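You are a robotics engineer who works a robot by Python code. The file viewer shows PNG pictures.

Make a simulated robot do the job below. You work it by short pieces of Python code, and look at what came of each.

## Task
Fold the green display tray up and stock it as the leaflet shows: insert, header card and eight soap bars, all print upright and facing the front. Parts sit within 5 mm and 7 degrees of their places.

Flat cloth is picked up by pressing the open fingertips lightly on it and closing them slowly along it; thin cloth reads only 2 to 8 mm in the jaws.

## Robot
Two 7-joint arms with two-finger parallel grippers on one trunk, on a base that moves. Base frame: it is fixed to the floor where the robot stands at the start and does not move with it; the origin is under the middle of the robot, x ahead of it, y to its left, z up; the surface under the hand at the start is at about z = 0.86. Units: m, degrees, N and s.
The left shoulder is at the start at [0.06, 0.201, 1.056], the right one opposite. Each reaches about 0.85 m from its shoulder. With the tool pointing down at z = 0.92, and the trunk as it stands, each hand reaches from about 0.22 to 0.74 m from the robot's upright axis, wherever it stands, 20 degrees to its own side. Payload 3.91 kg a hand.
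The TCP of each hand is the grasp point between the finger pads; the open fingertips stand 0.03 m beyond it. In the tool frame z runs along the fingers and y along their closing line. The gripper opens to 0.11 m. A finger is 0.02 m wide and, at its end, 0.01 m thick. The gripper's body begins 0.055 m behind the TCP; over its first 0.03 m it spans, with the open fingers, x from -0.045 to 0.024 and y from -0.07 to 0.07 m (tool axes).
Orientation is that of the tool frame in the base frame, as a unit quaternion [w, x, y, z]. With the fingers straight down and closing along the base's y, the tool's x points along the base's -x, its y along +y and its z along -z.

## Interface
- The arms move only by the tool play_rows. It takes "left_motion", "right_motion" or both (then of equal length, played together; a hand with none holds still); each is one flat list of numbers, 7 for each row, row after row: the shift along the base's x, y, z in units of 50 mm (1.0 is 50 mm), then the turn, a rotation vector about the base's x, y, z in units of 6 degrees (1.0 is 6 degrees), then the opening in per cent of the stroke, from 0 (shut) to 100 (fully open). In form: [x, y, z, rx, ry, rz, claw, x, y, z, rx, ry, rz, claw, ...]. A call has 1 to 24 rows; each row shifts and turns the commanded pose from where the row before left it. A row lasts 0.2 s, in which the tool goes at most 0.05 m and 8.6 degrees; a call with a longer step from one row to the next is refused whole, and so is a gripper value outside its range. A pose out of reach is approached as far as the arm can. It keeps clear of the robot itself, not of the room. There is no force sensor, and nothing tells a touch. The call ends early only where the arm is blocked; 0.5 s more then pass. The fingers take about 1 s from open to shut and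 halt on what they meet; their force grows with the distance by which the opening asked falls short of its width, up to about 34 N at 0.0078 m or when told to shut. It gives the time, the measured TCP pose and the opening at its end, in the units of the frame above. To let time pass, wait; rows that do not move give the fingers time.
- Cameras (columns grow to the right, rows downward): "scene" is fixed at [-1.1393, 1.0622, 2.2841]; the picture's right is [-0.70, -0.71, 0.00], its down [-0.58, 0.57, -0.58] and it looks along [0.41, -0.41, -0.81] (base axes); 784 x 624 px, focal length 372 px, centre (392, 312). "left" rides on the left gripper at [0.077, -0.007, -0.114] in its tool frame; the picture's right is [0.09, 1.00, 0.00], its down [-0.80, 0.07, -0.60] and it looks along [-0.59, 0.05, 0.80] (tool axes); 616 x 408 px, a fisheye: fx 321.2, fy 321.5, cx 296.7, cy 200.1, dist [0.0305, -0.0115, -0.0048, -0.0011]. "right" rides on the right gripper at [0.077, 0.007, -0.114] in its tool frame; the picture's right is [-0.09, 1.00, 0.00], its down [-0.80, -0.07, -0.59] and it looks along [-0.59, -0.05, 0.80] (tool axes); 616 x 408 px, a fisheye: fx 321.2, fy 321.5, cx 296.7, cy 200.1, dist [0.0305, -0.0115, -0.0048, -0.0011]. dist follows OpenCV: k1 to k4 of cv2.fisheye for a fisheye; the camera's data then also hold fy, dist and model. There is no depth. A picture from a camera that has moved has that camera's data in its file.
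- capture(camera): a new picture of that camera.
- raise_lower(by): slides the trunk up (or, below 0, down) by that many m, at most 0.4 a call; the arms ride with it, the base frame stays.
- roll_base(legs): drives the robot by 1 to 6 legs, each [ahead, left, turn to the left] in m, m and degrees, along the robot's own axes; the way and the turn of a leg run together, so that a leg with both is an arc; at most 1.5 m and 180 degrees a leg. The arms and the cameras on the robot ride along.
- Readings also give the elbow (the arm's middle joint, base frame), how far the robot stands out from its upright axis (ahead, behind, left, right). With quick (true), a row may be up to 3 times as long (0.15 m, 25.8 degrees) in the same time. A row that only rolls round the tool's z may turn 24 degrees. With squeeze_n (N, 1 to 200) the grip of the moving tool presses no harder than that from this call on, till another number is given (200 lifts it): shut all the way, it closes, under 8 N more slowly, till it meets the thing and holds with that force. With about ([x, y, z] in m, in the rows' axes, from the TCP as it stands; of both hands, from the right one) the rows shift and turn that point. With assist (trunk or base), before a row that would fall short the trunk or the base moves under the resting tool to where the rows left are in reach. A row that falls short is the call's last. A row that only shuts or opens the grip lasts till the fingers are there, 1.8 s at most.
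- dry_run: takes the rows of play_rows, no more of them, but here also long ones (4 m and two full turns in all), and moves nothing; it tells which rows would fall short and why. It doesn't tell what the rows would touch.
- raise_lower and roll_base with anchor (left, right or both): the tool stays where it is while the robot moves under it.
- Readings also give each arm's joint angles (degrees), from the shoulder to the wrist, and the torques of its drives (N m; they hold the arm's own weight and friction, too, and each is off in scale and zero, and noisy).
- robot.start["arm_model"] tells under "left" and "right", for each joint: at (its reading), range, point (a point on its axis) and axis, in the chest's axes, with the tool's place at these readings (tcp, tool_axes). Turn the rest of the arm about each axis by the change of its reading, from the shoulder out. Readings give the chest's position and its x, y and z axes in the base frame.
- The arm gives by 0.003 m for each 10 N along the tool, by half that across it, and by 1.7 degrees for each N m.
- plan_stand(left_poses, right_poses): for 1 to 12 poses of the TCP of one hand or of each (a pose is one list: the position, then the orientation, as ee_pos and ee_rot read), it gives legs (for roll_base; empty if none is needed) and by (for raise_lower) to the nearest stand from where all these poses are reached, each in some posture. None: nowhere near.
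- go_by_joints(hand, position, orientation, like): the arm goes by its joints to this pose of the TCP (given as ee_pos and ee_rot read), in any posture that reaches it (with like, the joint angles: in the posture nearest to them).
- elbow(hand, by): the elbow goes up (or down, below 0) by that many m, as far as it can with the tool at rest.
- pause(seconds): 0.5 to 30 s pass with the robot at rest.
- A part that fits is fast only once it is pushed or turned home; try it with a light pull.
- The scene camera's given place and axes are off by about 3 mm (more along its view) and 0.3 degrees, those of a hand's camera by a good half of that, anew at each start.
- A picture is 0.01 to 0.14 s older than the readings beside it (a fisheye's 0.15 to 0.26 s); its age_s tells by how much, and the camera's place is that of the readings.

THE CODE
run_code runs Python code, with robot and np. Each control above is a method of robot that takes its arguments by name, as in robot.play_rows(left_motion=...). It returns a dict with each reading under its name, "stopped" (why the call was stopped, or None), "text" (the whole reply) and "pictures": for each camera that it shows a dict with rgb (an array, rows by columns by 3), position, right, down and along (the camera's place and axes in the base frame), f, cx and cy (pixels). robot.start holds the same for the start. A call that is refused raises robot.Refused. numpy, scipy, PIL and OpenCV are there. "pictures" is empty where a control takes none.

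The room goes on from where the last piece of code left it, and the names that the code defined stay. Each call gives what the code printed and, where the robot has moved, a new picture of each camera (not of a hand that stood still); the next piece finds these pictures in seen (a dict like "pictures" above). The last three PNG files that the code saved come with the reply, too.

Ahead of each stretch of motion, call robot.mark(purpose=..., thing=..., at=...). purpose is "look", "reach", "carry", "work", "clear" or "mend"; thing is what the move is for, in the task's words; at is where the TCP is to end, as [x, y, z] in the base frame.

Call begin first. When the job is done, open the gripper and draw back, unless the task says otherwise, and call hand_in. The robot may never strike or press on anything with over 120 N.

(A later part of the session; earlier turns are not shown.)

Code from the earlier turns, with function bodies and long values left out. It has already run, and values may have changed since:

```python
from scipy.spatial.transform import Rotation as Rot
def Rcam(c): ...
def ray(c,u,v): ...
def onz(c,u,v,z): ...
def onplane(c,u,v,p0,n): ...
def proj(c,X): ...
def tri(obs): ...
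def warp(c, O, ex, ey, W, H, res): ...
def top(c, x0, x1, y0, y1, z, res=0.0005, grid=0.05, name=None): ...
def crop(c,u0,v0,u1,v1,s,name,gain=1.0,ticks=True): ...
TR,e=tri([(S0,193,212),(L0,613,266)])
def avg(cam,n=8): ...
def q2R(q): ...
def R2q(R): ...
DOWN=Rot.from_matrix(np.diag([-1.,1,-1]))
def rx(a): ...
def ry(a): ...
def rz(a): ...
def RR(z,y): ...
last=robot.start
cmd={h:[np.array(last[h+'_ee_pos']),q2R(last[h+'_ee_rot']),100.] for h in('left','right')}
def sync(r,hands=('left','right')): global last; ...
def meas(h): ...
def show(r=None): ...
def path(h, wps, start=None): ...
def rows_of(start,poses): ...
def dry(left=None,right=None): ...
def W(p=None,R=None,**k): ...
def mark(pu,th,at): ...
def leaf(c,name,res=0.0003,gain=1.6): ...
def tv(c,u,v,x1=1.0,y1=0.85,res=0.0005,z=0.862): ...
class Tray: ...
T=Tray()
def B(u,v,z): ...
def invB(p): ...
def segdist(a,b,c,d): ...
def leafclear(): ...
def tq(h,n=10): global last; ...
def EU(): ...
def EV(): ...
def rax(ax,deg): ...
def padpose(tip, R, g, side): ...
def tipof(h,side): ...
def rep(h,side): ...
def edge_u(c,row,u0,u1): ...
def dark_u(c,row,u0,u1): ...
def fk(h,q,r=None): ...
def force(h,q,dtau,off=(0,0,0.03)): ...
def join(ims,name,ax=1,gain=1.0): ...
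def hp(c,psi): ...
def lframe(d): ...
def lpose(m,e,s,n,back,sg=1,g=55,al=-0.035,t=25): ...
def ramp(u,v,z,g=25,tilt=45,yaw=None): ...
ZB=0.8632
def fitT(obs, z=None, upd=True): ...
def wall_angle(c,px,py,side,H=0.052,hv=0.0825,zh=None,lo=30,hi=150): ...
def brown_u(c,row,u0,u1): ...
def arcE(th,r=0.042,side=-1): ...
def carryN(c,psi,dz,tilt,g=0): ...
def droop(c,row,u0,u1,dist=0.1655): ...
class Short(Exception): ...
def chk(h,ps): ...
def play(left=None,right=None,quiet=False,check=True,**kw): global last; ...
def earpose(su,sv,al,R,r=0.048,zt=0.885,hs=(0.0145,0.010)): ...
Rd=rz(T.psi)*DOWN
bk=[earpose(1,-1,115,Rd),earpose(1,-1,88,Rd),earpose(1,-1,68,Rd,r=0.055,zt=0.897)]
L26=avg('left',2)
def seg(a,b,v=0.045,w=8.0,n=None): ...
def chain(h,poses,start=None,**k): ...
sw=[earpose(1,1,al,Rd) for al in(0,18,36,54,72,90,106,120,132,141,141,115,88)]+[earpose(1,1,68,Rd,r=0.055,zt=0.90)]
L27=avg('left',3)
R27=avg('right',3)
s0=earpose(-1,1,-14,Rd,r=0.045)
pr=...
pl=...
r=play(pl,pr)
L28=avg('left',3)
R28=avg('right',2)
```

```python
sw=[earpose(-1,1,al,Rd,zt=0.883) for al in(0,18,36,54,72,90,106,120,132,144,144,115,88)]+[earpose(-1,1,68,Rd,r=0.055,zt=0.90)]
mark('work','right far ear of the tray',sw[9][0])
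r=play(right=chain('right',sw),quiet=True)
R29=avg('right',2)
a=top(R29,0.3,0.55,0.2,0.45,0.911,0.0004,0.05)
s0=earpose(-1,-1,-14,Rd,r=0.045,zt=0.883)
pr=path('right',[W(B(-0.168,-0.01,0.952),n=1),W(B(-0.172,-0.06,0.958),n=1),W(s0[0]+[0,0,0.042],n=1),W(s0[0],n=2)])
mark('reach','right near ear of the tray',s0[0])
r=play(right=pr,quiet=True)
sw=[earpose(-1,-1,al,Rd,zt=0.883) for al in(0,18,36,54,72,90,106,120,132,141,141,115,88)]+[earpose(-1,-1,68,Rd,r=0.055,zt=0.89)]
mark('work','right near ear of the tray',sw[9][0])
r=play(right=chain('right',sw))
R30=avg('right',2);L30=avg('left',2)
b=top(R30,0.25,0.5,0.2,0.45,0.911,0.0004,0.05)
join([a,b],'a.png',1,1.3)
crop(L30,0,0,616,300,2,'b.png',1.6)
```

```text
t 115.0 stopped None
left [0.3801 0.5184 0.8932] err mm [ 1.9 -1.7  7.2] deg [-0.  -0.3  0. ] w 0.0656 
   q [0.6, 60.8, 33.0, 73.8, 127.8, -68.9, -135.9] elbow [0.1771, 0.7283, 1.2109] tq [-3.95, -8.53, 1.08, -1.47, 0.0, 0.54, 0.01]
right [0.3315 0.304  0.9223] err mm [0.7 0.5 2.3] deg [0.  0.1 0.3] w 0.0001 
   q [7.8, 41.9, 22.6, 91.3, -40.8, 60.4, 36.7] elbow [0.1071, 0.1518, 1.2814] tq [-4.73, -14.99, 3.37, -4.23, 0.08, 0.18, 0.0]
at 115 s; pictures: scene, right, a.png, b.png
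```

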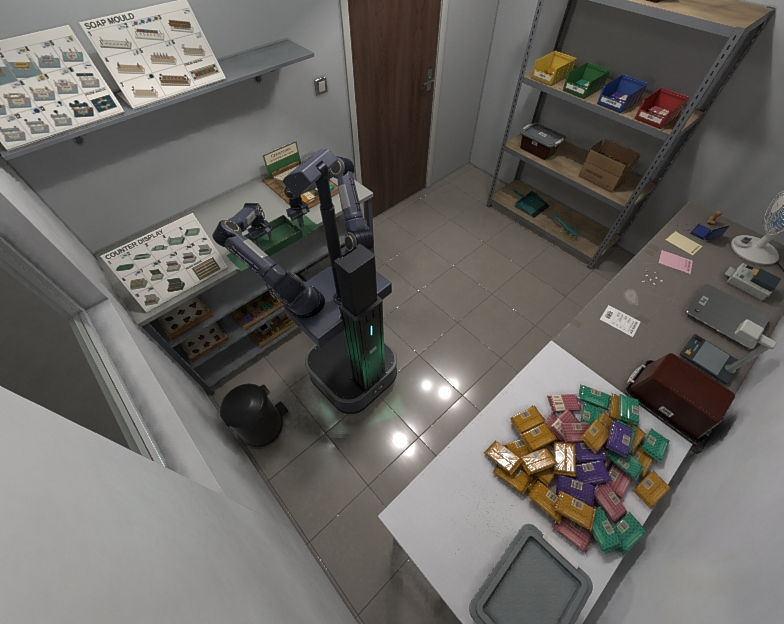

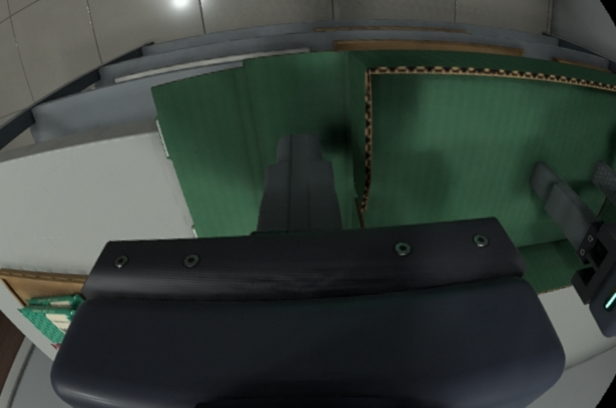

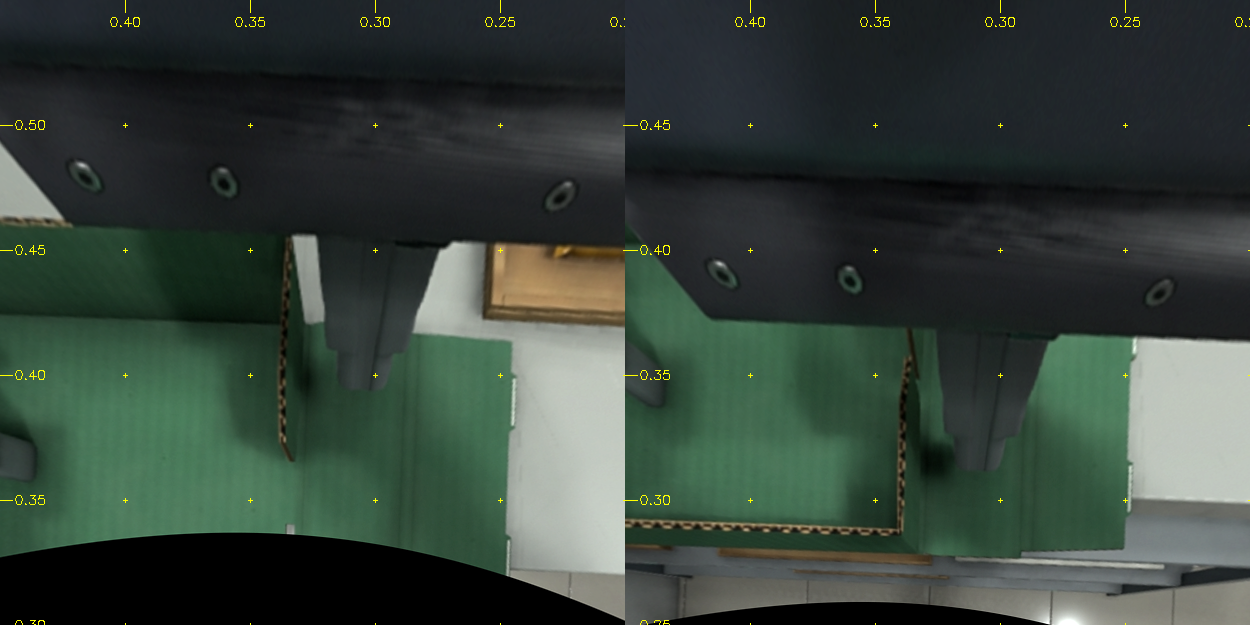

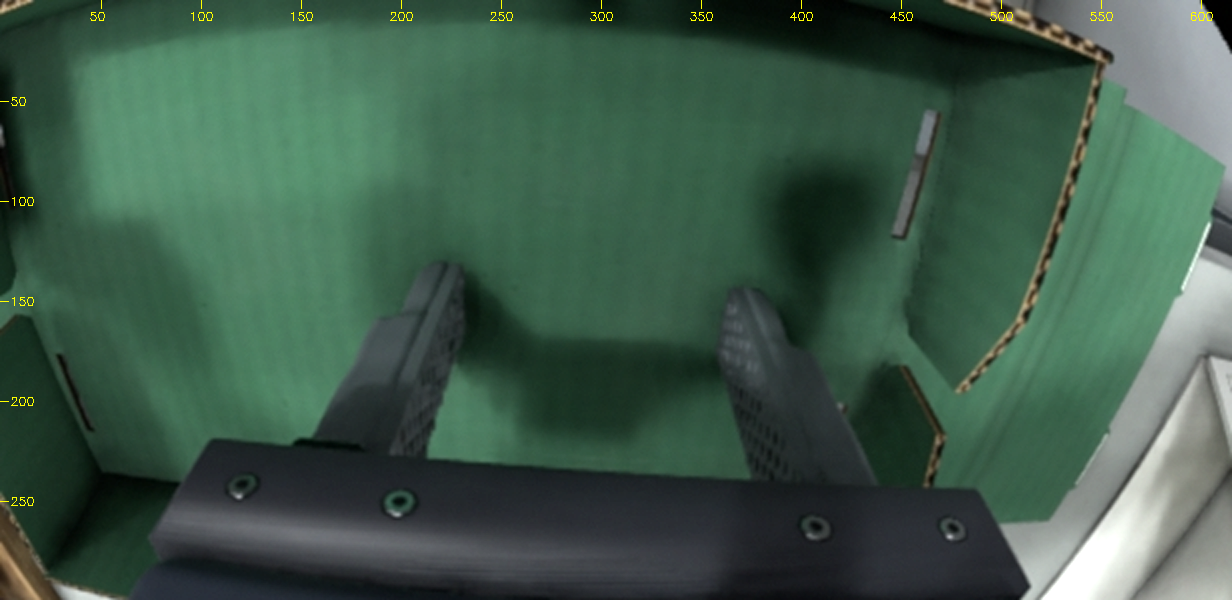

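```python
a=top(R30,0.27,0.48,0.20,0.38,ZB,0.00025,0.02);b=top(R28,0.33,0.54,0.20,0.38,ZB,0.00025,0.02)
join([a,b],'a.png',1,1.5)
for nm,c,pts in(('R30',R30,[(152,87),(243,61),(243,67.5)]),('R28',R28,[(155,96),(251.5,93),(251.5,88.5),(362.5,45)]),('L30',L30,[(465.5,55.5),(448.5,118),(28.5,176),(44.5,214),(524,259)])):
    print(nm,[invB(onz(c,*p,ZB))[:2] for p in pts])
```

```text
R30 [array([-0.2467, -0.0757]), array([-0.1907, -0.0822]), array([-0.1913, -0.0785])]
R28 [array([-0.2457,  0.0752]), array([-0.1898,  0.0815]), array([-0.1894,  0.079 ]), array([-0.1296,  0.0596])]
L30 [array([ 0.1235, -0.0614]), array([ 0.1239, -0.028 ]), array([-0.1323,  0.0272]), array([-0.1316,  0.0604]), array([0.2406, 0.074 ])]
at 115 s; pictures: a.png
```

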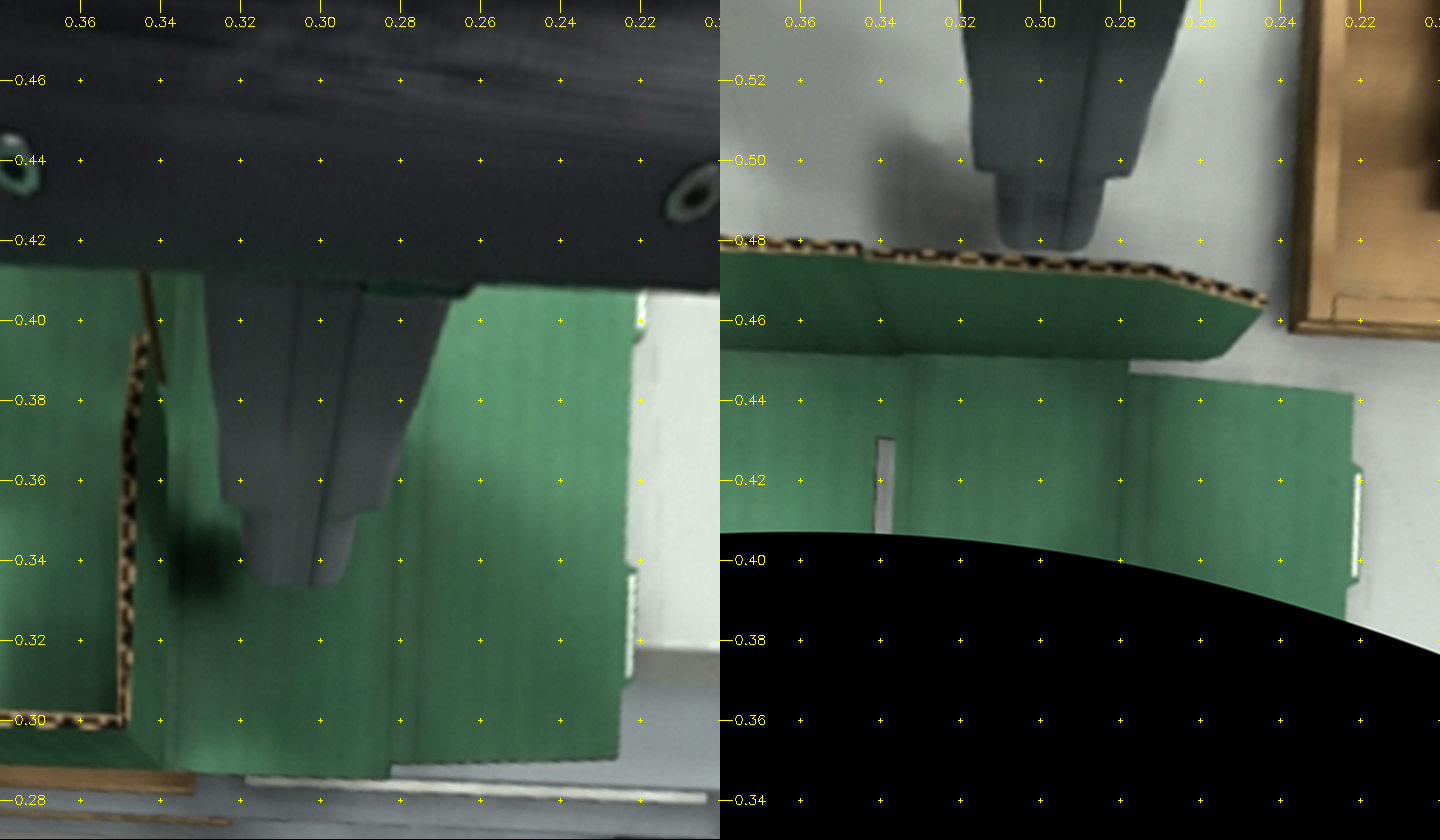

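```python
T.c=T.c-0.003*EU()[:2]
Z0=0.862
def flapP(t1,t2,rho):
    a,b,c=np.radians([t1,t1+t2/2,t1+t2])
    return 0.052*np.array([np.cos(a),np.sin(a)])+0.007*np.array([np.cos(b),np.sin(b)])+rho*np.array([np.cos(c),np.sin(c)])+0.0015*np.array([np.sin(c),-np.cos(c)])
def side(su,s_pad,v,z,tilt,g):
    # s_pad: inner finger's pad, outward from the side crease; (v,z): middle of the fingertip's end
    R=rz(T.psi)*ry(-tilt)*DOWN
    return [B(su*(0.1335+s_pad+g*0.00055),v,Z0+z)-R.apply([0,0,0.03]),R,g]
def sideA(su,t1,t2,g=40,rho=0.028,dz=0):
    P=flapP(t1,t2,rho); return side(su,P[0]+0.0145,-0.065,P[1]-0.019-0.007+dz,45,g)
su=-1
a=side(su,0.075,-0.105,0.03,22,25);b=side(su,0.10,-0.105,-0.022,45,40);c=sideA(su,0,0,dz=-0.005)
pr=chain('right',[a,b])+seg(b,c,n=2)
mark('reach','right side wall of the tray',c[0])
r=play(right=pr)
R31=avg('right',2)
crop(R31,0,0,616,300,2,'a.png',1.6)
```

```text
t 117.2 stopped None
left [0.3802 0.5184 0.8932] err mm [ 2.  -1.7  7.2] deg [ 0.1 -0.3  0. ] w 0.0656 
   q [0.6, 60.8, 33.0, 73.8, 127.9, -69.0, -135.9] elbow [0.1762, 0.7249, 1.207] tq [-3.96, -8.13, 1.31, -1.56, 0.08, 0.7, 0.04]
right [0.2802 0.2155 0.8538] err mm [0.8 1.6 3.1] deg [-0.4  0.3 -0. ] w 0.0444 
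   q [31.9, 39.3, 20.8, 132.7, -160.4, 42.6, 131.9] elbow [0.0655, 0.0704, 1.2611] tq [-3.87, -12.36, 2.87, -0.57, -0.28, 0.65, 0.03]
at 117 s; pictures: scene, right, a.png
```

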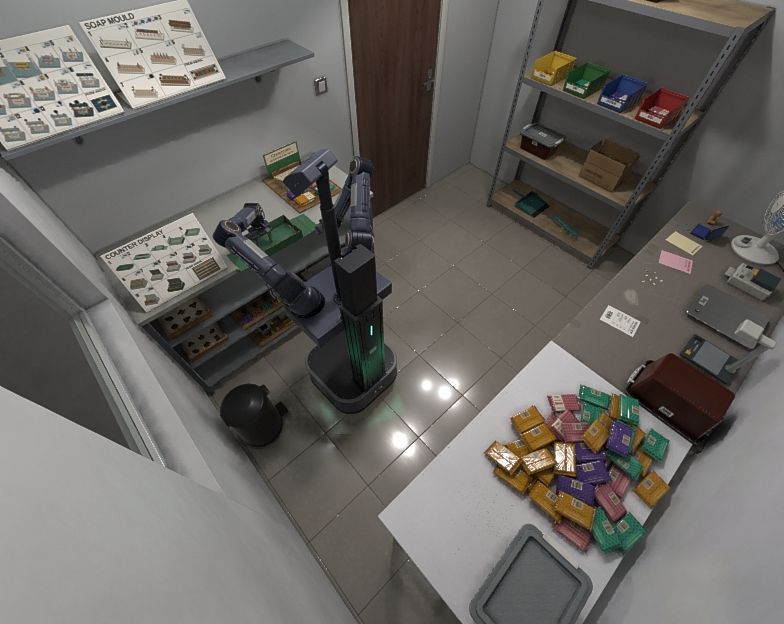

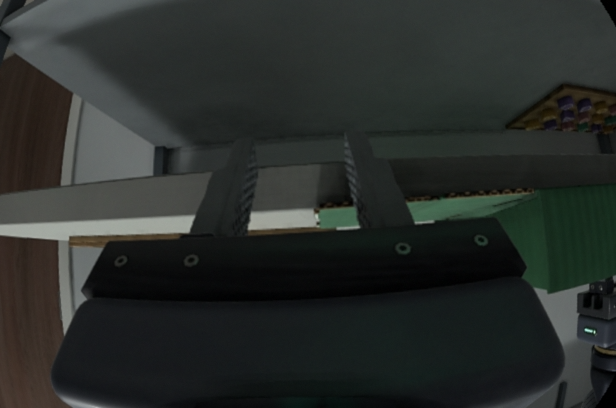

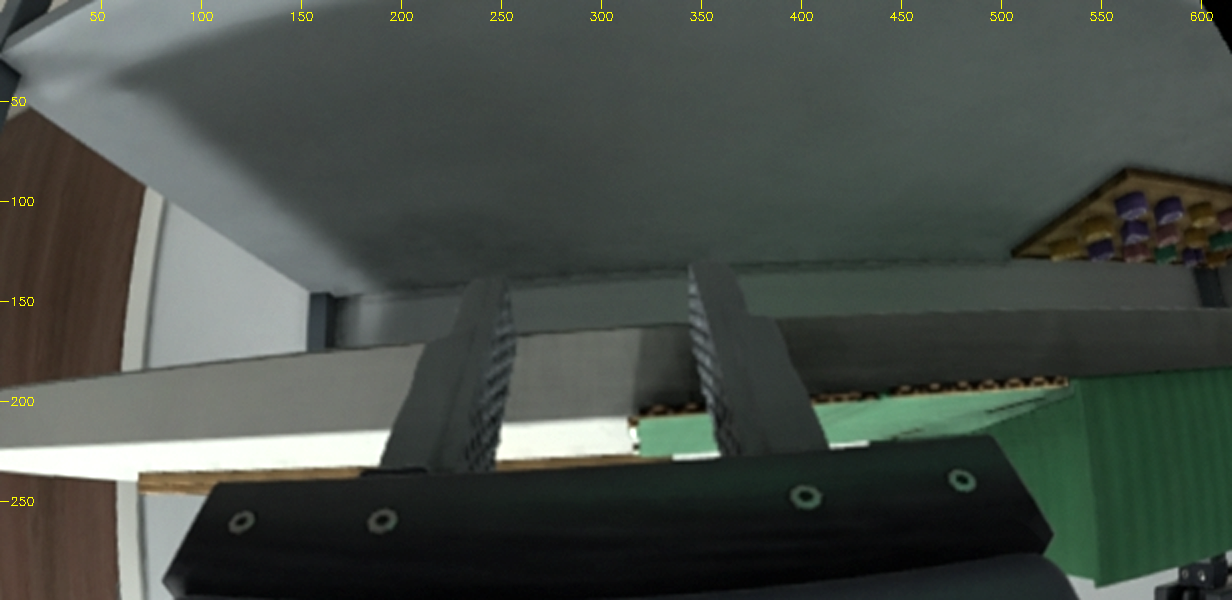

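```python
A1=[sideA(su,*t) for t in[(2,10),(8,18),(18,22),(30,24),(42,25),(54,25),(64,25),(72,25)]]
free=np.array(last['right_joint torques'])
mark('work','right side wall of the tray',A1[-1][0])
r=play(right=chain('right',A1))
R32=avg('right',2);L32=avg('left',2)
join([crop(L32,0,0,616,300,2,'a.png',1.6),crop(R32,0,0,616,300,2,'a.png',1.4)],'a.png',0)
```

```text
t 119.3 stopped None
left [0.3793 0.519  0.8926] err mm [ 1.1 -1.1  6.6] deg [ 0.1 -0.3  0. ] w 0.0659 
   q [0.6, 60.8, 33.0, 73.7, 127.8, -69.0, -135.8] elbow [0.1762, 0.7249, 1.207] tq [-3.73, -8.64, 1.56, -0.78, 0.15, 0.61, -0.08]
right [0.2845 0.2842 0.9442] err mm [ 2.2 -1.8  2.6] deg [-0.2 -0.  -0.2] w 0.044 
   q [12.9, 25.5, 24.0, 133.5, -127.7, 38.4, 120.2] elbow [0.0265, 0.1295, 1.331] tq [-3.7, -9.83, 3.13, -3.59, -0.67, 0.3, 0.09]
at 119 s; pictures: scene, right, a.png
```

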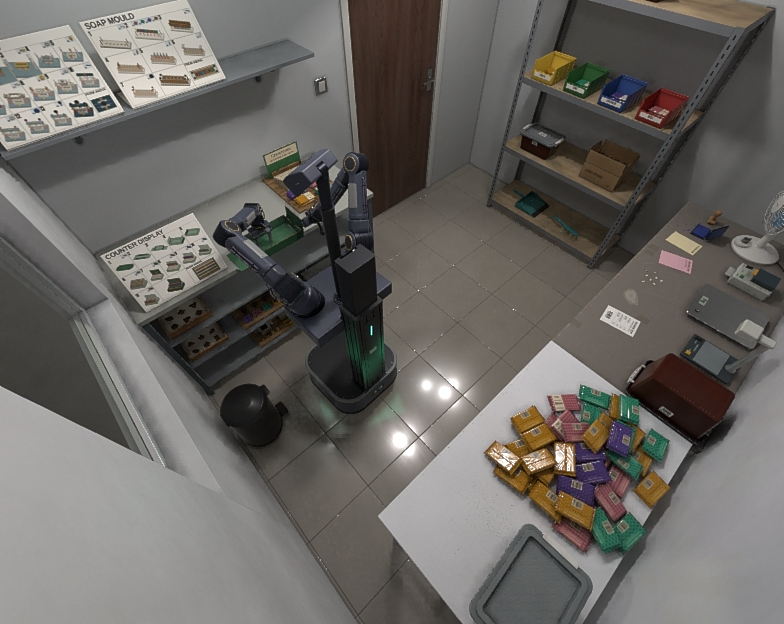

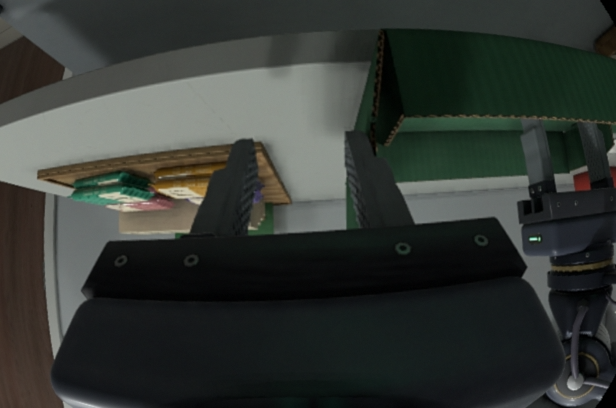

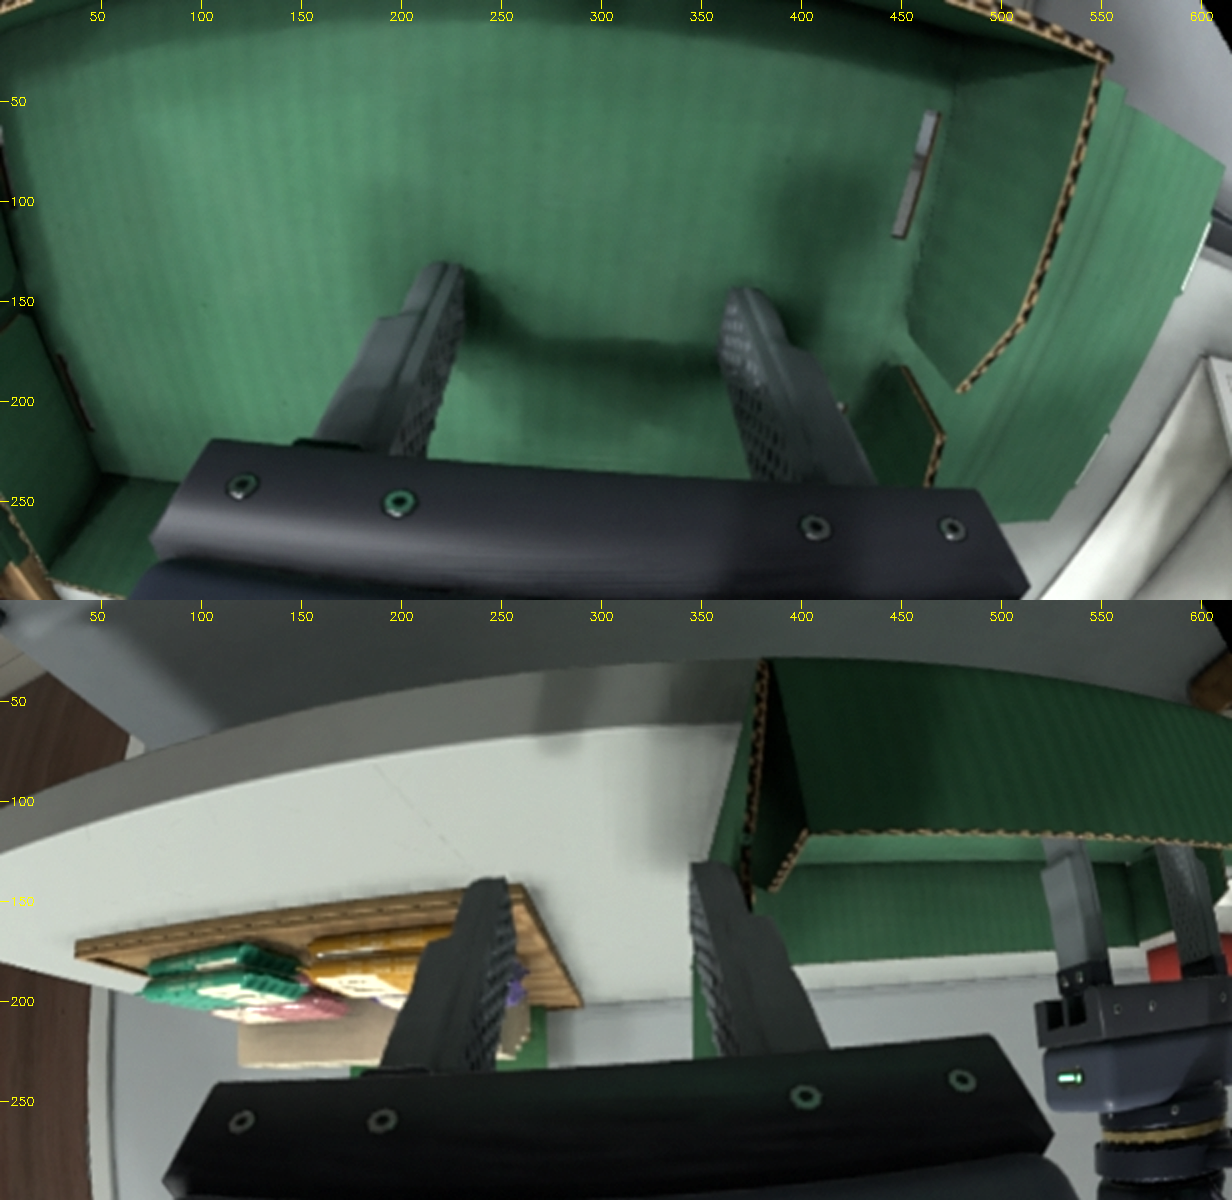

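```python
def sideB(su,t2,rho,edge,g=40,v=-0.01,t1=90,ds=0,dz=0):
    P=flapP(t1,t2,rho); return side(su,P[0]+(0.009 if edge=='back' else 0)+ds,v,P[1]+dz,0,g)
def A2(su):
    s0=flapP(72,25,0.028)[0]+0.0145;P=flapP(90,30,0.035)
    return [side(su,s0+(P[0]+0.009-s0)*f**1.3,-0.065+0.055*f,0.058+(P[1]-0.058)*f,45*(1-f),40) for f in np.linspace(0,1,7)[1:]]
B1=[sideB(su,45,0.036,'back',dz=-0.002),sideB(su,60,0.037,'back',dz=-0.002),sideB(su,75,0.038,'back',dz=-0.003),sideB(su,90,0.039,'back',dz=-0.003)]
mark('work','right inner flap of the tray',B1[-1][0])
r=play(right=chain('right',A2(su)+B1,w=8.4))
R33=avg('right',2);L33=avg('left',2)
join([crop(L33,0,0,616,300,2,'a.png',1.6),crop(R33,0,0,616,300,2,'a.png',1.4)],'a.png',0)
```

```text
NOTE time_s: 121.1
left_ee_pos: [0.382, 0.5202, 0.8937]
left_ee_rot: [0.005, 0.014, 1.0, -0.003]
left_grip_width: 0.066
left_joint angles: [0.9, 60.4, 33.1, 74.0, 127.9, -68.6, -135.3]
left_joint torques: [-5.46, -16.0, 4.15, -4.3, 0.0, 0.13, -0.09]
left_elbow: [0.173, 0.7304, 1.2076]
right_ee_pos: [0.355, 0.3165, 0.9817]
right_ee_rot: [0.026, 0.014, 0.999, -0.014]
right_grip_width: 0.044
right_joint angles: [6.4, 39.9, 28.2, 84.5, -42.7, 69.2, 37.2]
right_joint torques: [-4.93, -14.25, 4.27, -4.69, 
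t 121.1 stopped stopped in row 8 (left hand): the arm was blocked; the commanded pose is now the measured one
left [0.382  0.5202 0.8937] err mm [3.8 0.1 7.7] deg [-0.4 -0.6  0.7] w 0.066 
   q [0.9, 60.4, 33.1, 74.0, 127.9, -68.6, -135.3] elbow [0.173, 0.7304, 1.2076] tq [-5.46, -16.0, 4.15, -4.3, 0.0, 0.13, -0.09]
right [0.355  0.3165 0.9817] err mm [ -6.1 -30.6  34.3] deg [-1.7 -2.9  0.7] w 0.044 
   q [6.4, 39.9, 28.2, 84.5, -42.7, 69.2, 37.2] elbow [0.0984, 0.1556, 1.2889] tq [-4.93, -14.25, 4.27, -4.69, 0.22, -0.26, 0.04]
Traceback (most recent call last):
  File "code61", line 9, in <module>
    r=play(right=chain('right',A2(su)+B1,w=8.4))
  File "code50", line 25, in play
    if r['stopped'] or bad: sync(r,list(ps)); raise Short('stopped')
                                              ^^^^^^^^^^^^^^^^^^^^^^
Short: stopped
at 121 s; pictures: scene, right
```

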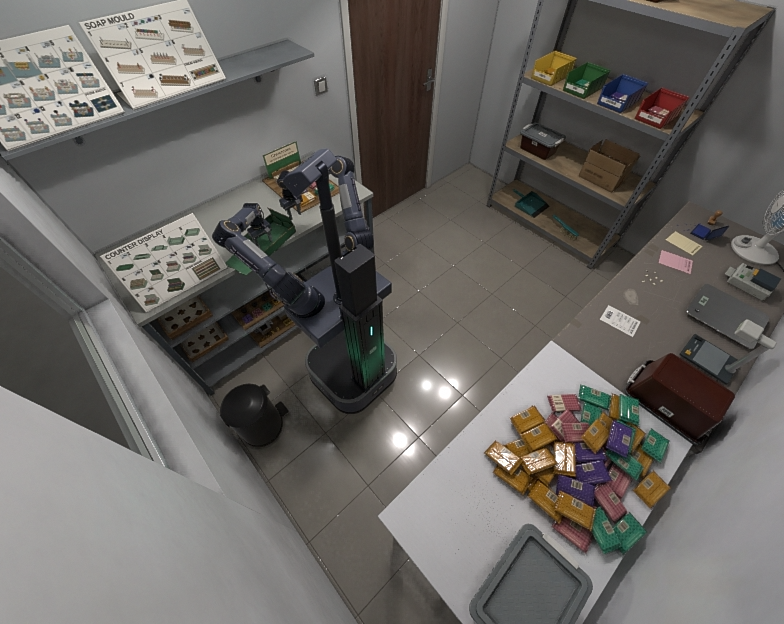

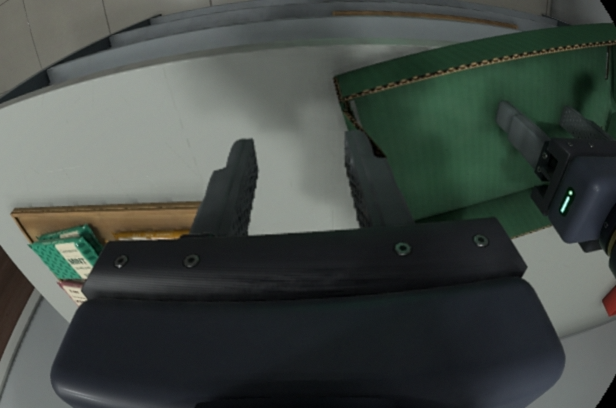

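```python
print(last['text'])
R33=avg('right',3);L33=avg('left',3);S33=avg('scene',4)
join([crop(L33,0,0,616,300,2,'a.png',1.6),crop(R33,0,0,616,300,2,'a.png',1.4)],'a.png',0)
top(S33,0.15,0.65,0.15,0.85,0.863,0.0006,0.05,'b.png')
top(L33,0.2,0.55,0.25,0.78,ZB,0.0005,0.05,'c.png')
```

```text
time_s: 121.1
left_ee_pos: [0.382, 0.5202, 0.8937]
left_ee_rot: [0.005, 0.014, 1.0, -0.003]
left_grip_width: 0.066
left_joint angles: [0.9, 60.4, 33.1, 74.0, 127.9, -68.6, -135.3]
left_joint torques: [-5.46, -16.0, 4.15, -4.3, 0.0, 0.13, -0.09]
left_elbow: [0.173, 0.7304, 1.2076]
right_ee_pos: [0.355, 0.3165, 0.9817]
right_ee_rot: [0.026, 0.014, 0.999, -0.014]
right_grip_width: 0.044
right_joint angles: [6.4, 39.9, 28.2, 84.5, -42.7, 69.2, 37.2]
right_joint torques: [-4.93, -14.25, 4.27, -4.69, 0.22, -0.26, 0.04]
right_elbow: [0.0984, 0.1556, 1.2889]
right joints allow a turn about the tool's z of: [200.0, -220.0]
trunk travel left (down, up): [-0.499, 0.091]
robot x, y, heading: [-0.1793, 0.4645, 0.4]
stands out: [0.611, 0.287, 0.342, 0.392]
chest position: [-0.1751, 0.466, 1.0554]
chest axes: [[1.0, 0.0058, -0.0025], [-0.0058, 1.0, 0.0004], [0.0025, -0.0004, 1.0]]
stopped in row 8 (left hand): the arm was blocked; the commanded pose is now the measured one
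at 121 s; pictures: a.png, b.png, c.png
```

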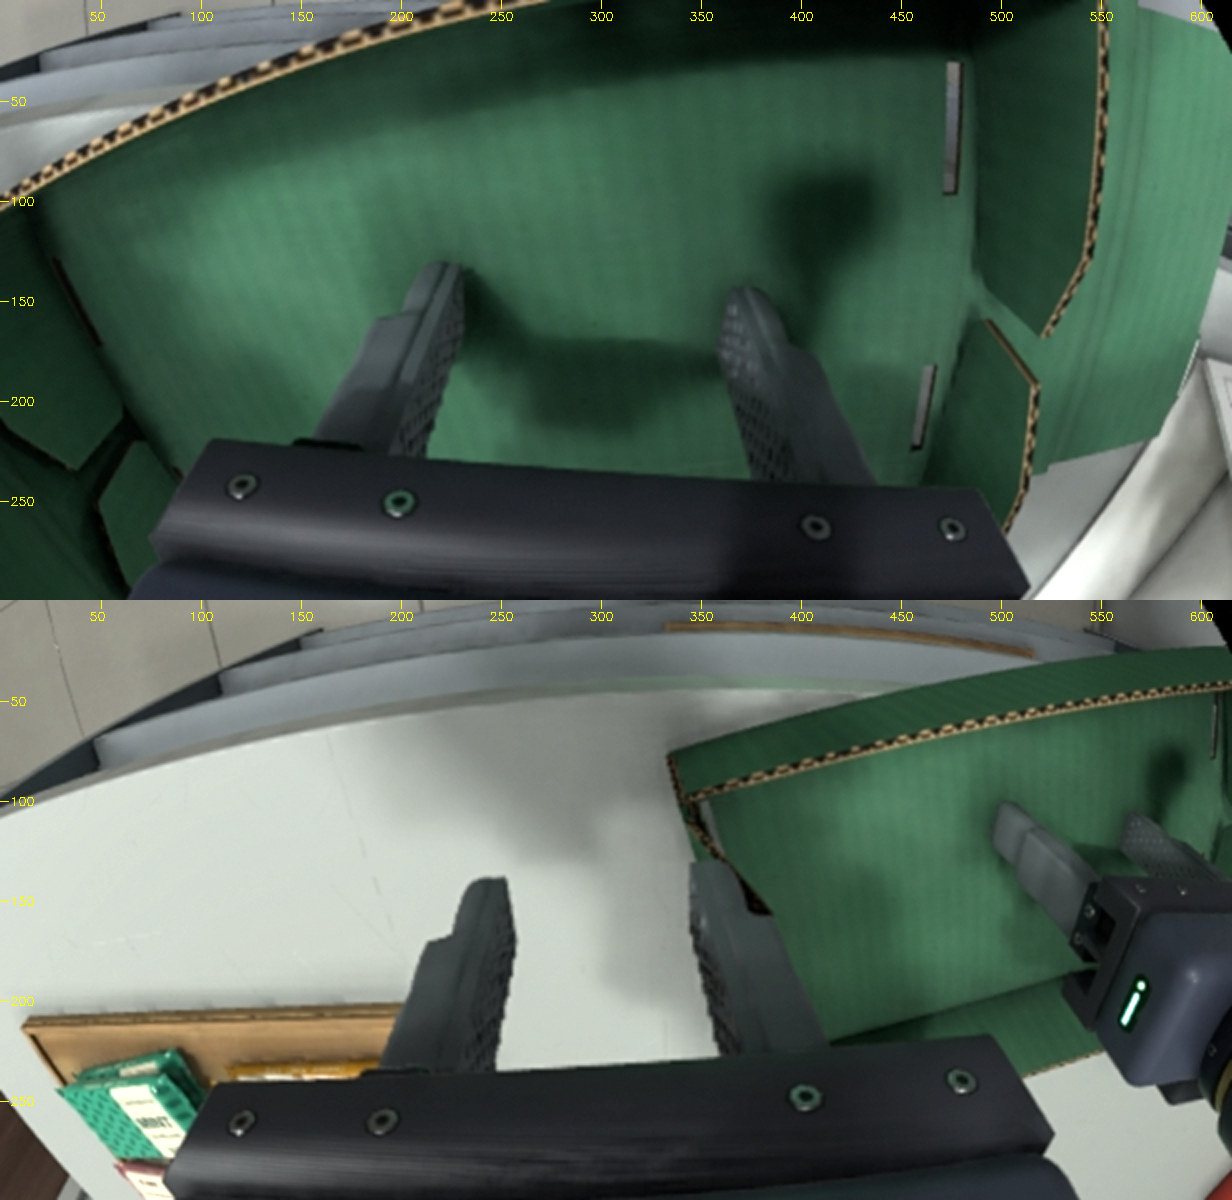

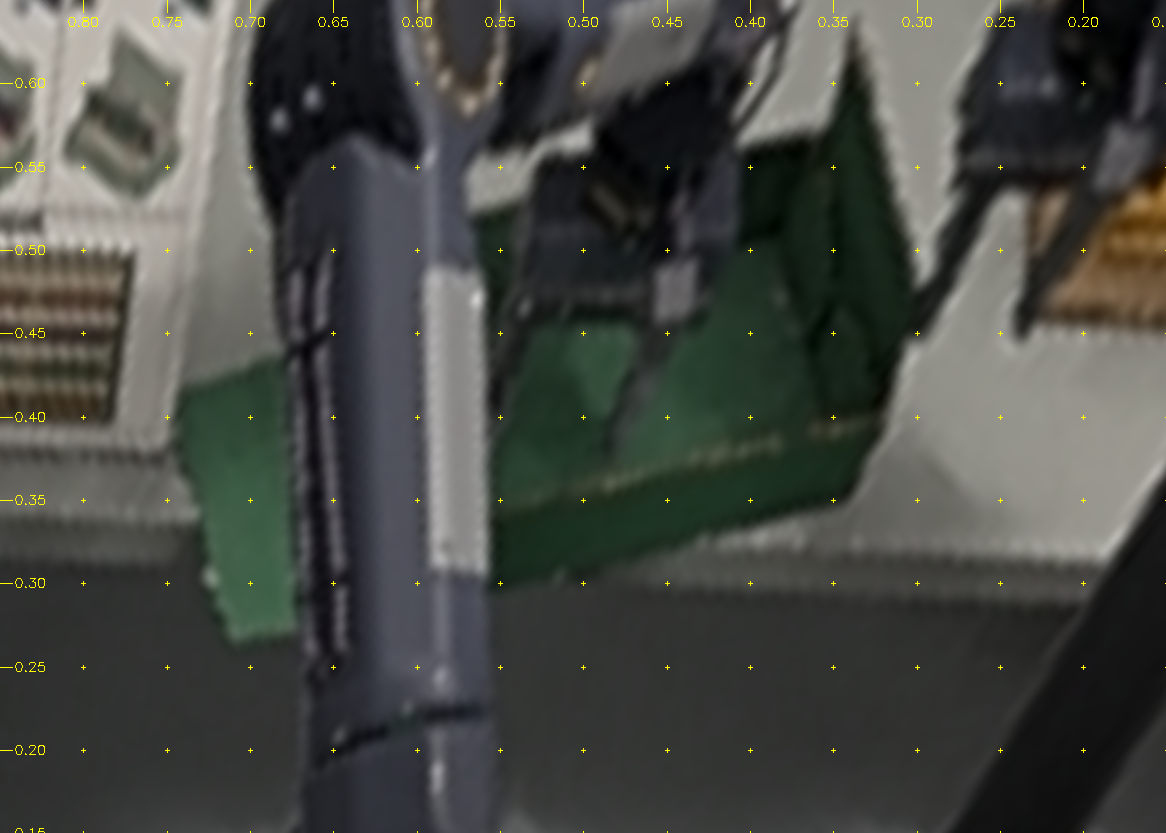

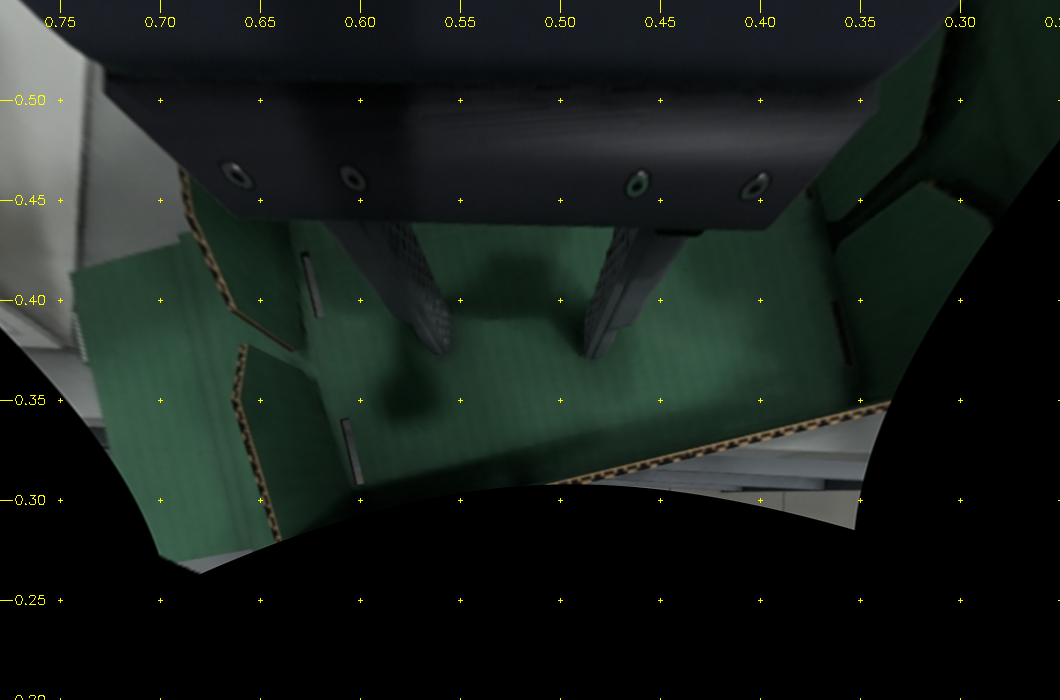

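```python
sync(last)
fitT([(L33,476,30,(0.1265,-0.0608)),(L33,474.5,96,(0.1265,-0.0268)),(L33,464.5,182,(0.1265,0.0268)),(L33,457.5,224,(0.1265,0.0608))],z=0.8632)
print(invB(meas('left')[0]),invB(meas('right')[0]))
Rd=rz(T.psi)*DOWN
pr=path('right',[W(d=list(-0.022*EU()+[0,0,-0.002]),n=1),W(d=list(-0.03*EU()+[0,0,-0.008]),n=1),W(d=list(-0.035*EU()),n=1)])
pr+=seg(pr[-1],side(su,0.125,-0.005,0.075,0,40),n=4)
pl=[cmd['left']]*2+path('left',[W(d=[0,0,0.008],n=1),W(B(0.05,0,0.90),Rd,g=85,n=3),W(B(0.05,0,0.900),n=1),W(B(0.05,0,0.886),n=2)])
mark('mend','green display tray',pl[-1][0])
r=play(pl,pr,quiet=True)
d=-0.04*EU()
mark('mend','green display tray',cmd['left'][0]+d)
r=play(path('left',[W(d=list(d),n=3)]))
R34=avg('right',3);L34=avg('left',3);S34=avg('scene',3)
join([crop(L34,0,0,616,300,2,'a.png',1.6),crop(R34,0,0,616,300,2,'a.png',1.4)],'a.png',0)
top(S34,0.15,0.65,0.15,0.85,0.863,0.0006,0.05,'b.png')
```

```text
fit [ 0.3956  0.4909 13.6046] res mm [-1.1 -0.1 -0.6 -0.4  0.3  0.2  1.4  0.3]
[ 0.0316 -0.0063  0.8937] [-0.16   -0.0805  0.9817]
t 124.3 stopped None
left [0.3937 0.502  0.8923] err mm [0.4 1.3 6.3] deg [ 0.  -0.3 -0.1] w 0.0937 
   q [-2.6, 63.2, 31.3, 68.4, 129.3, -70.2, -121.3] elbow [0.1828, 0.7098, 1.2072] tq [-5.63, -7.36, 2.57, -1.06, 0.63, 0.95, 0.07]
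right [0.4558 0.2162 0.9668] err mm [-0.9 -0.9 -0.2] deg [ 0.1 -0.2  0.1] w 0.0444 
   q [13.1, 55.0, 29.0, 51.9, -43.8, 81.6, 0.1] elbow [0.1565, 0.1443, 1.2168] tq [-6.12, -19.93, 3.33, -4.36, 0.06, 0.09, 0.02]
at 124 s; pictures: scene, right, left, a.png, b.png
```

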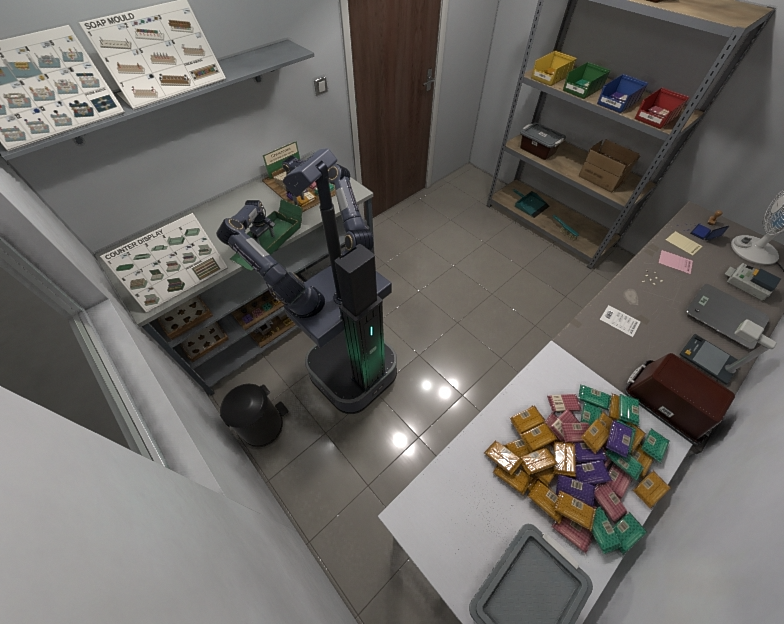

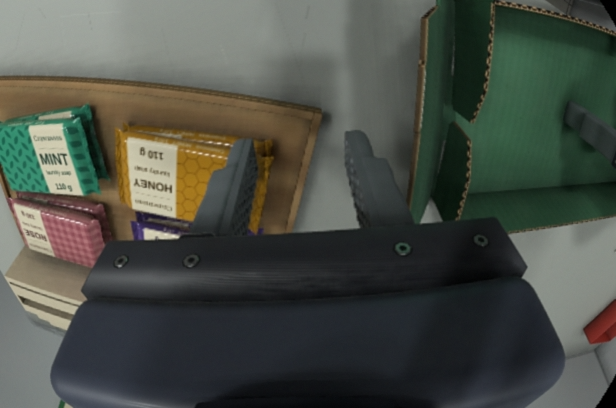

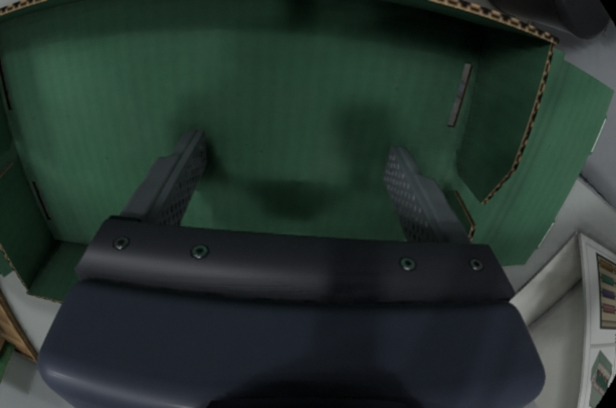

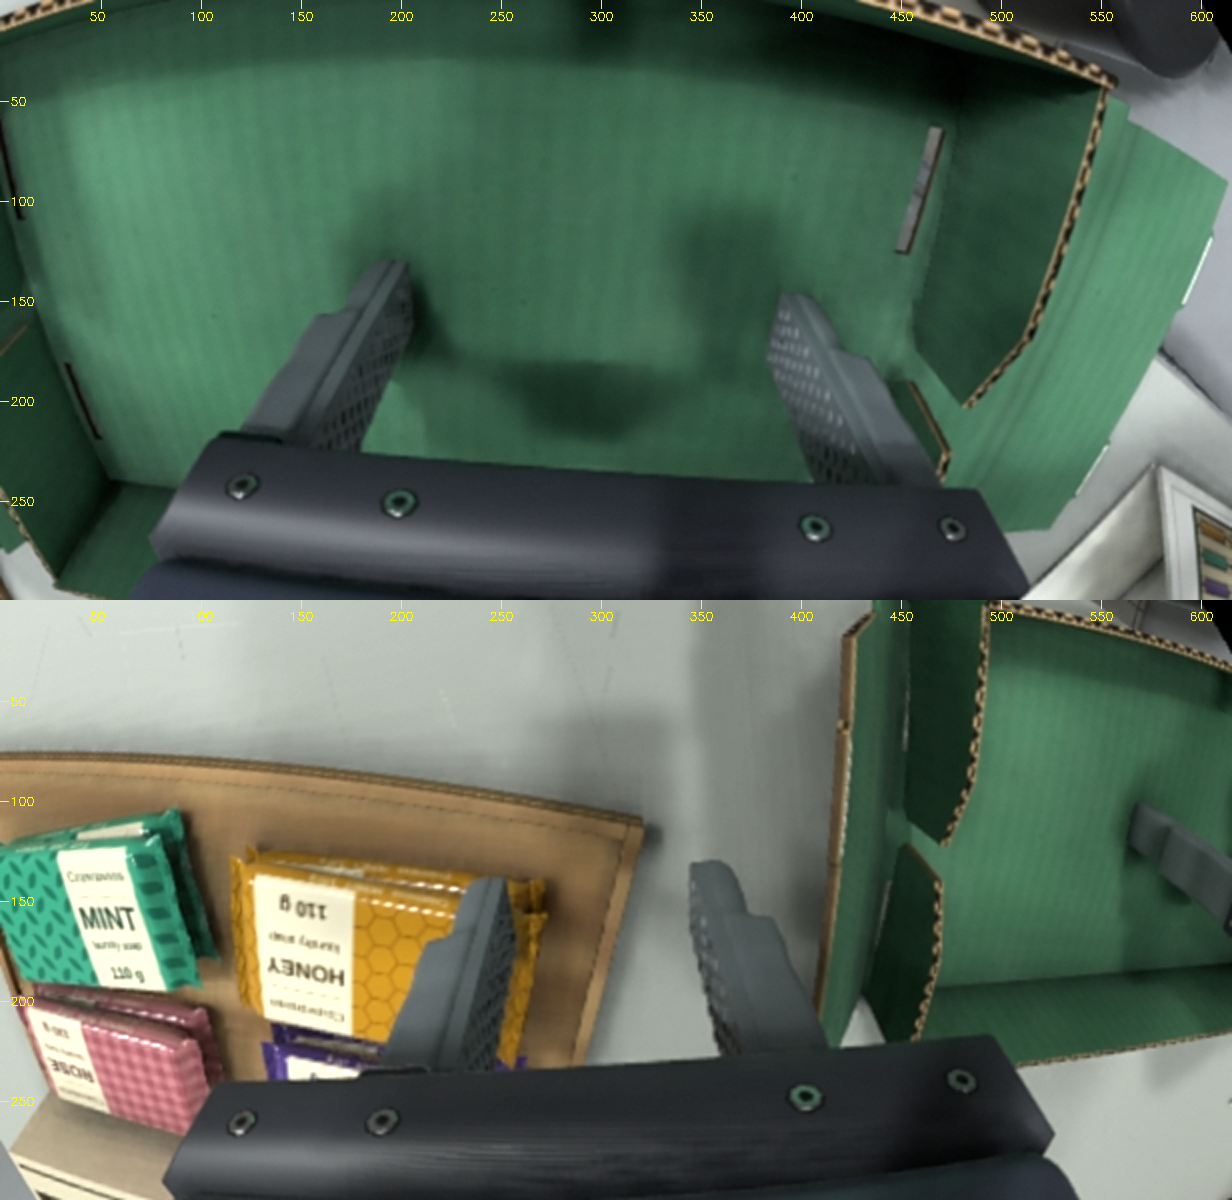

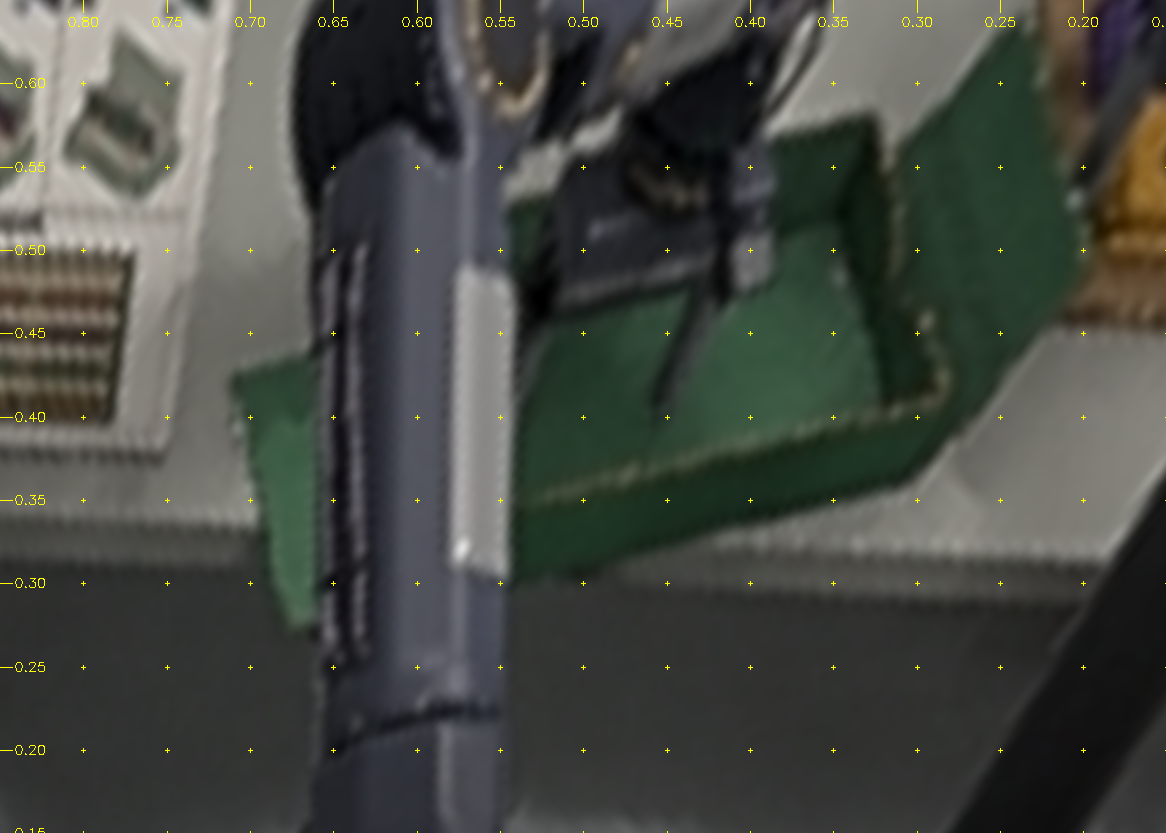

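```python
fitT([(L34,467.5,63,(0.1265,-0.0608)),(L34,450.5,125,(0.1265,-0.0268)),(L34,33.5,181,(-0.1275,0.0268)),(L34,49,218,(-0.1275,0.0608))],z=0.8635)
def onv(c,px,py,v): 
    q=invB(onplane(c,px,py,B(0,v,0.9),EV()));return np.round([abs(q[0])-0.1335,q[2]-Z0],4)
print('flap end',onv(R34,424,17,-0.077),'F top corner',onv(R34,492,2,-0.0835),invB(onz(R34,492,2,0.913)))
for t in[(50,5),(55,5),(55,12),(60,5),(60,12)]: print(t,flapP(*t,0.0505))
crop(R34,380,0,560,240,5,'a.png',1.6)
```

```text
fit [ 0.406   0.4549 13.8158] res mm [-1.   1.1 -0.2  0.7 -0.2 -1.   1.4 -0.9]
flap end [0.0598 0.1093] F top corner [-0.0385 -0.0043] [-0.1299 -0.0841  0.913 ]
(50, 5) [0.0679 0.0859]
(55, 5) [0.0601 0.0915]
(55, 12) [0.0543 0.0946]
(60, 5) [0.0519 0.0964]
(60, 12) [0.0459 0.099 ]
at 124 s; pictures: a.png
```

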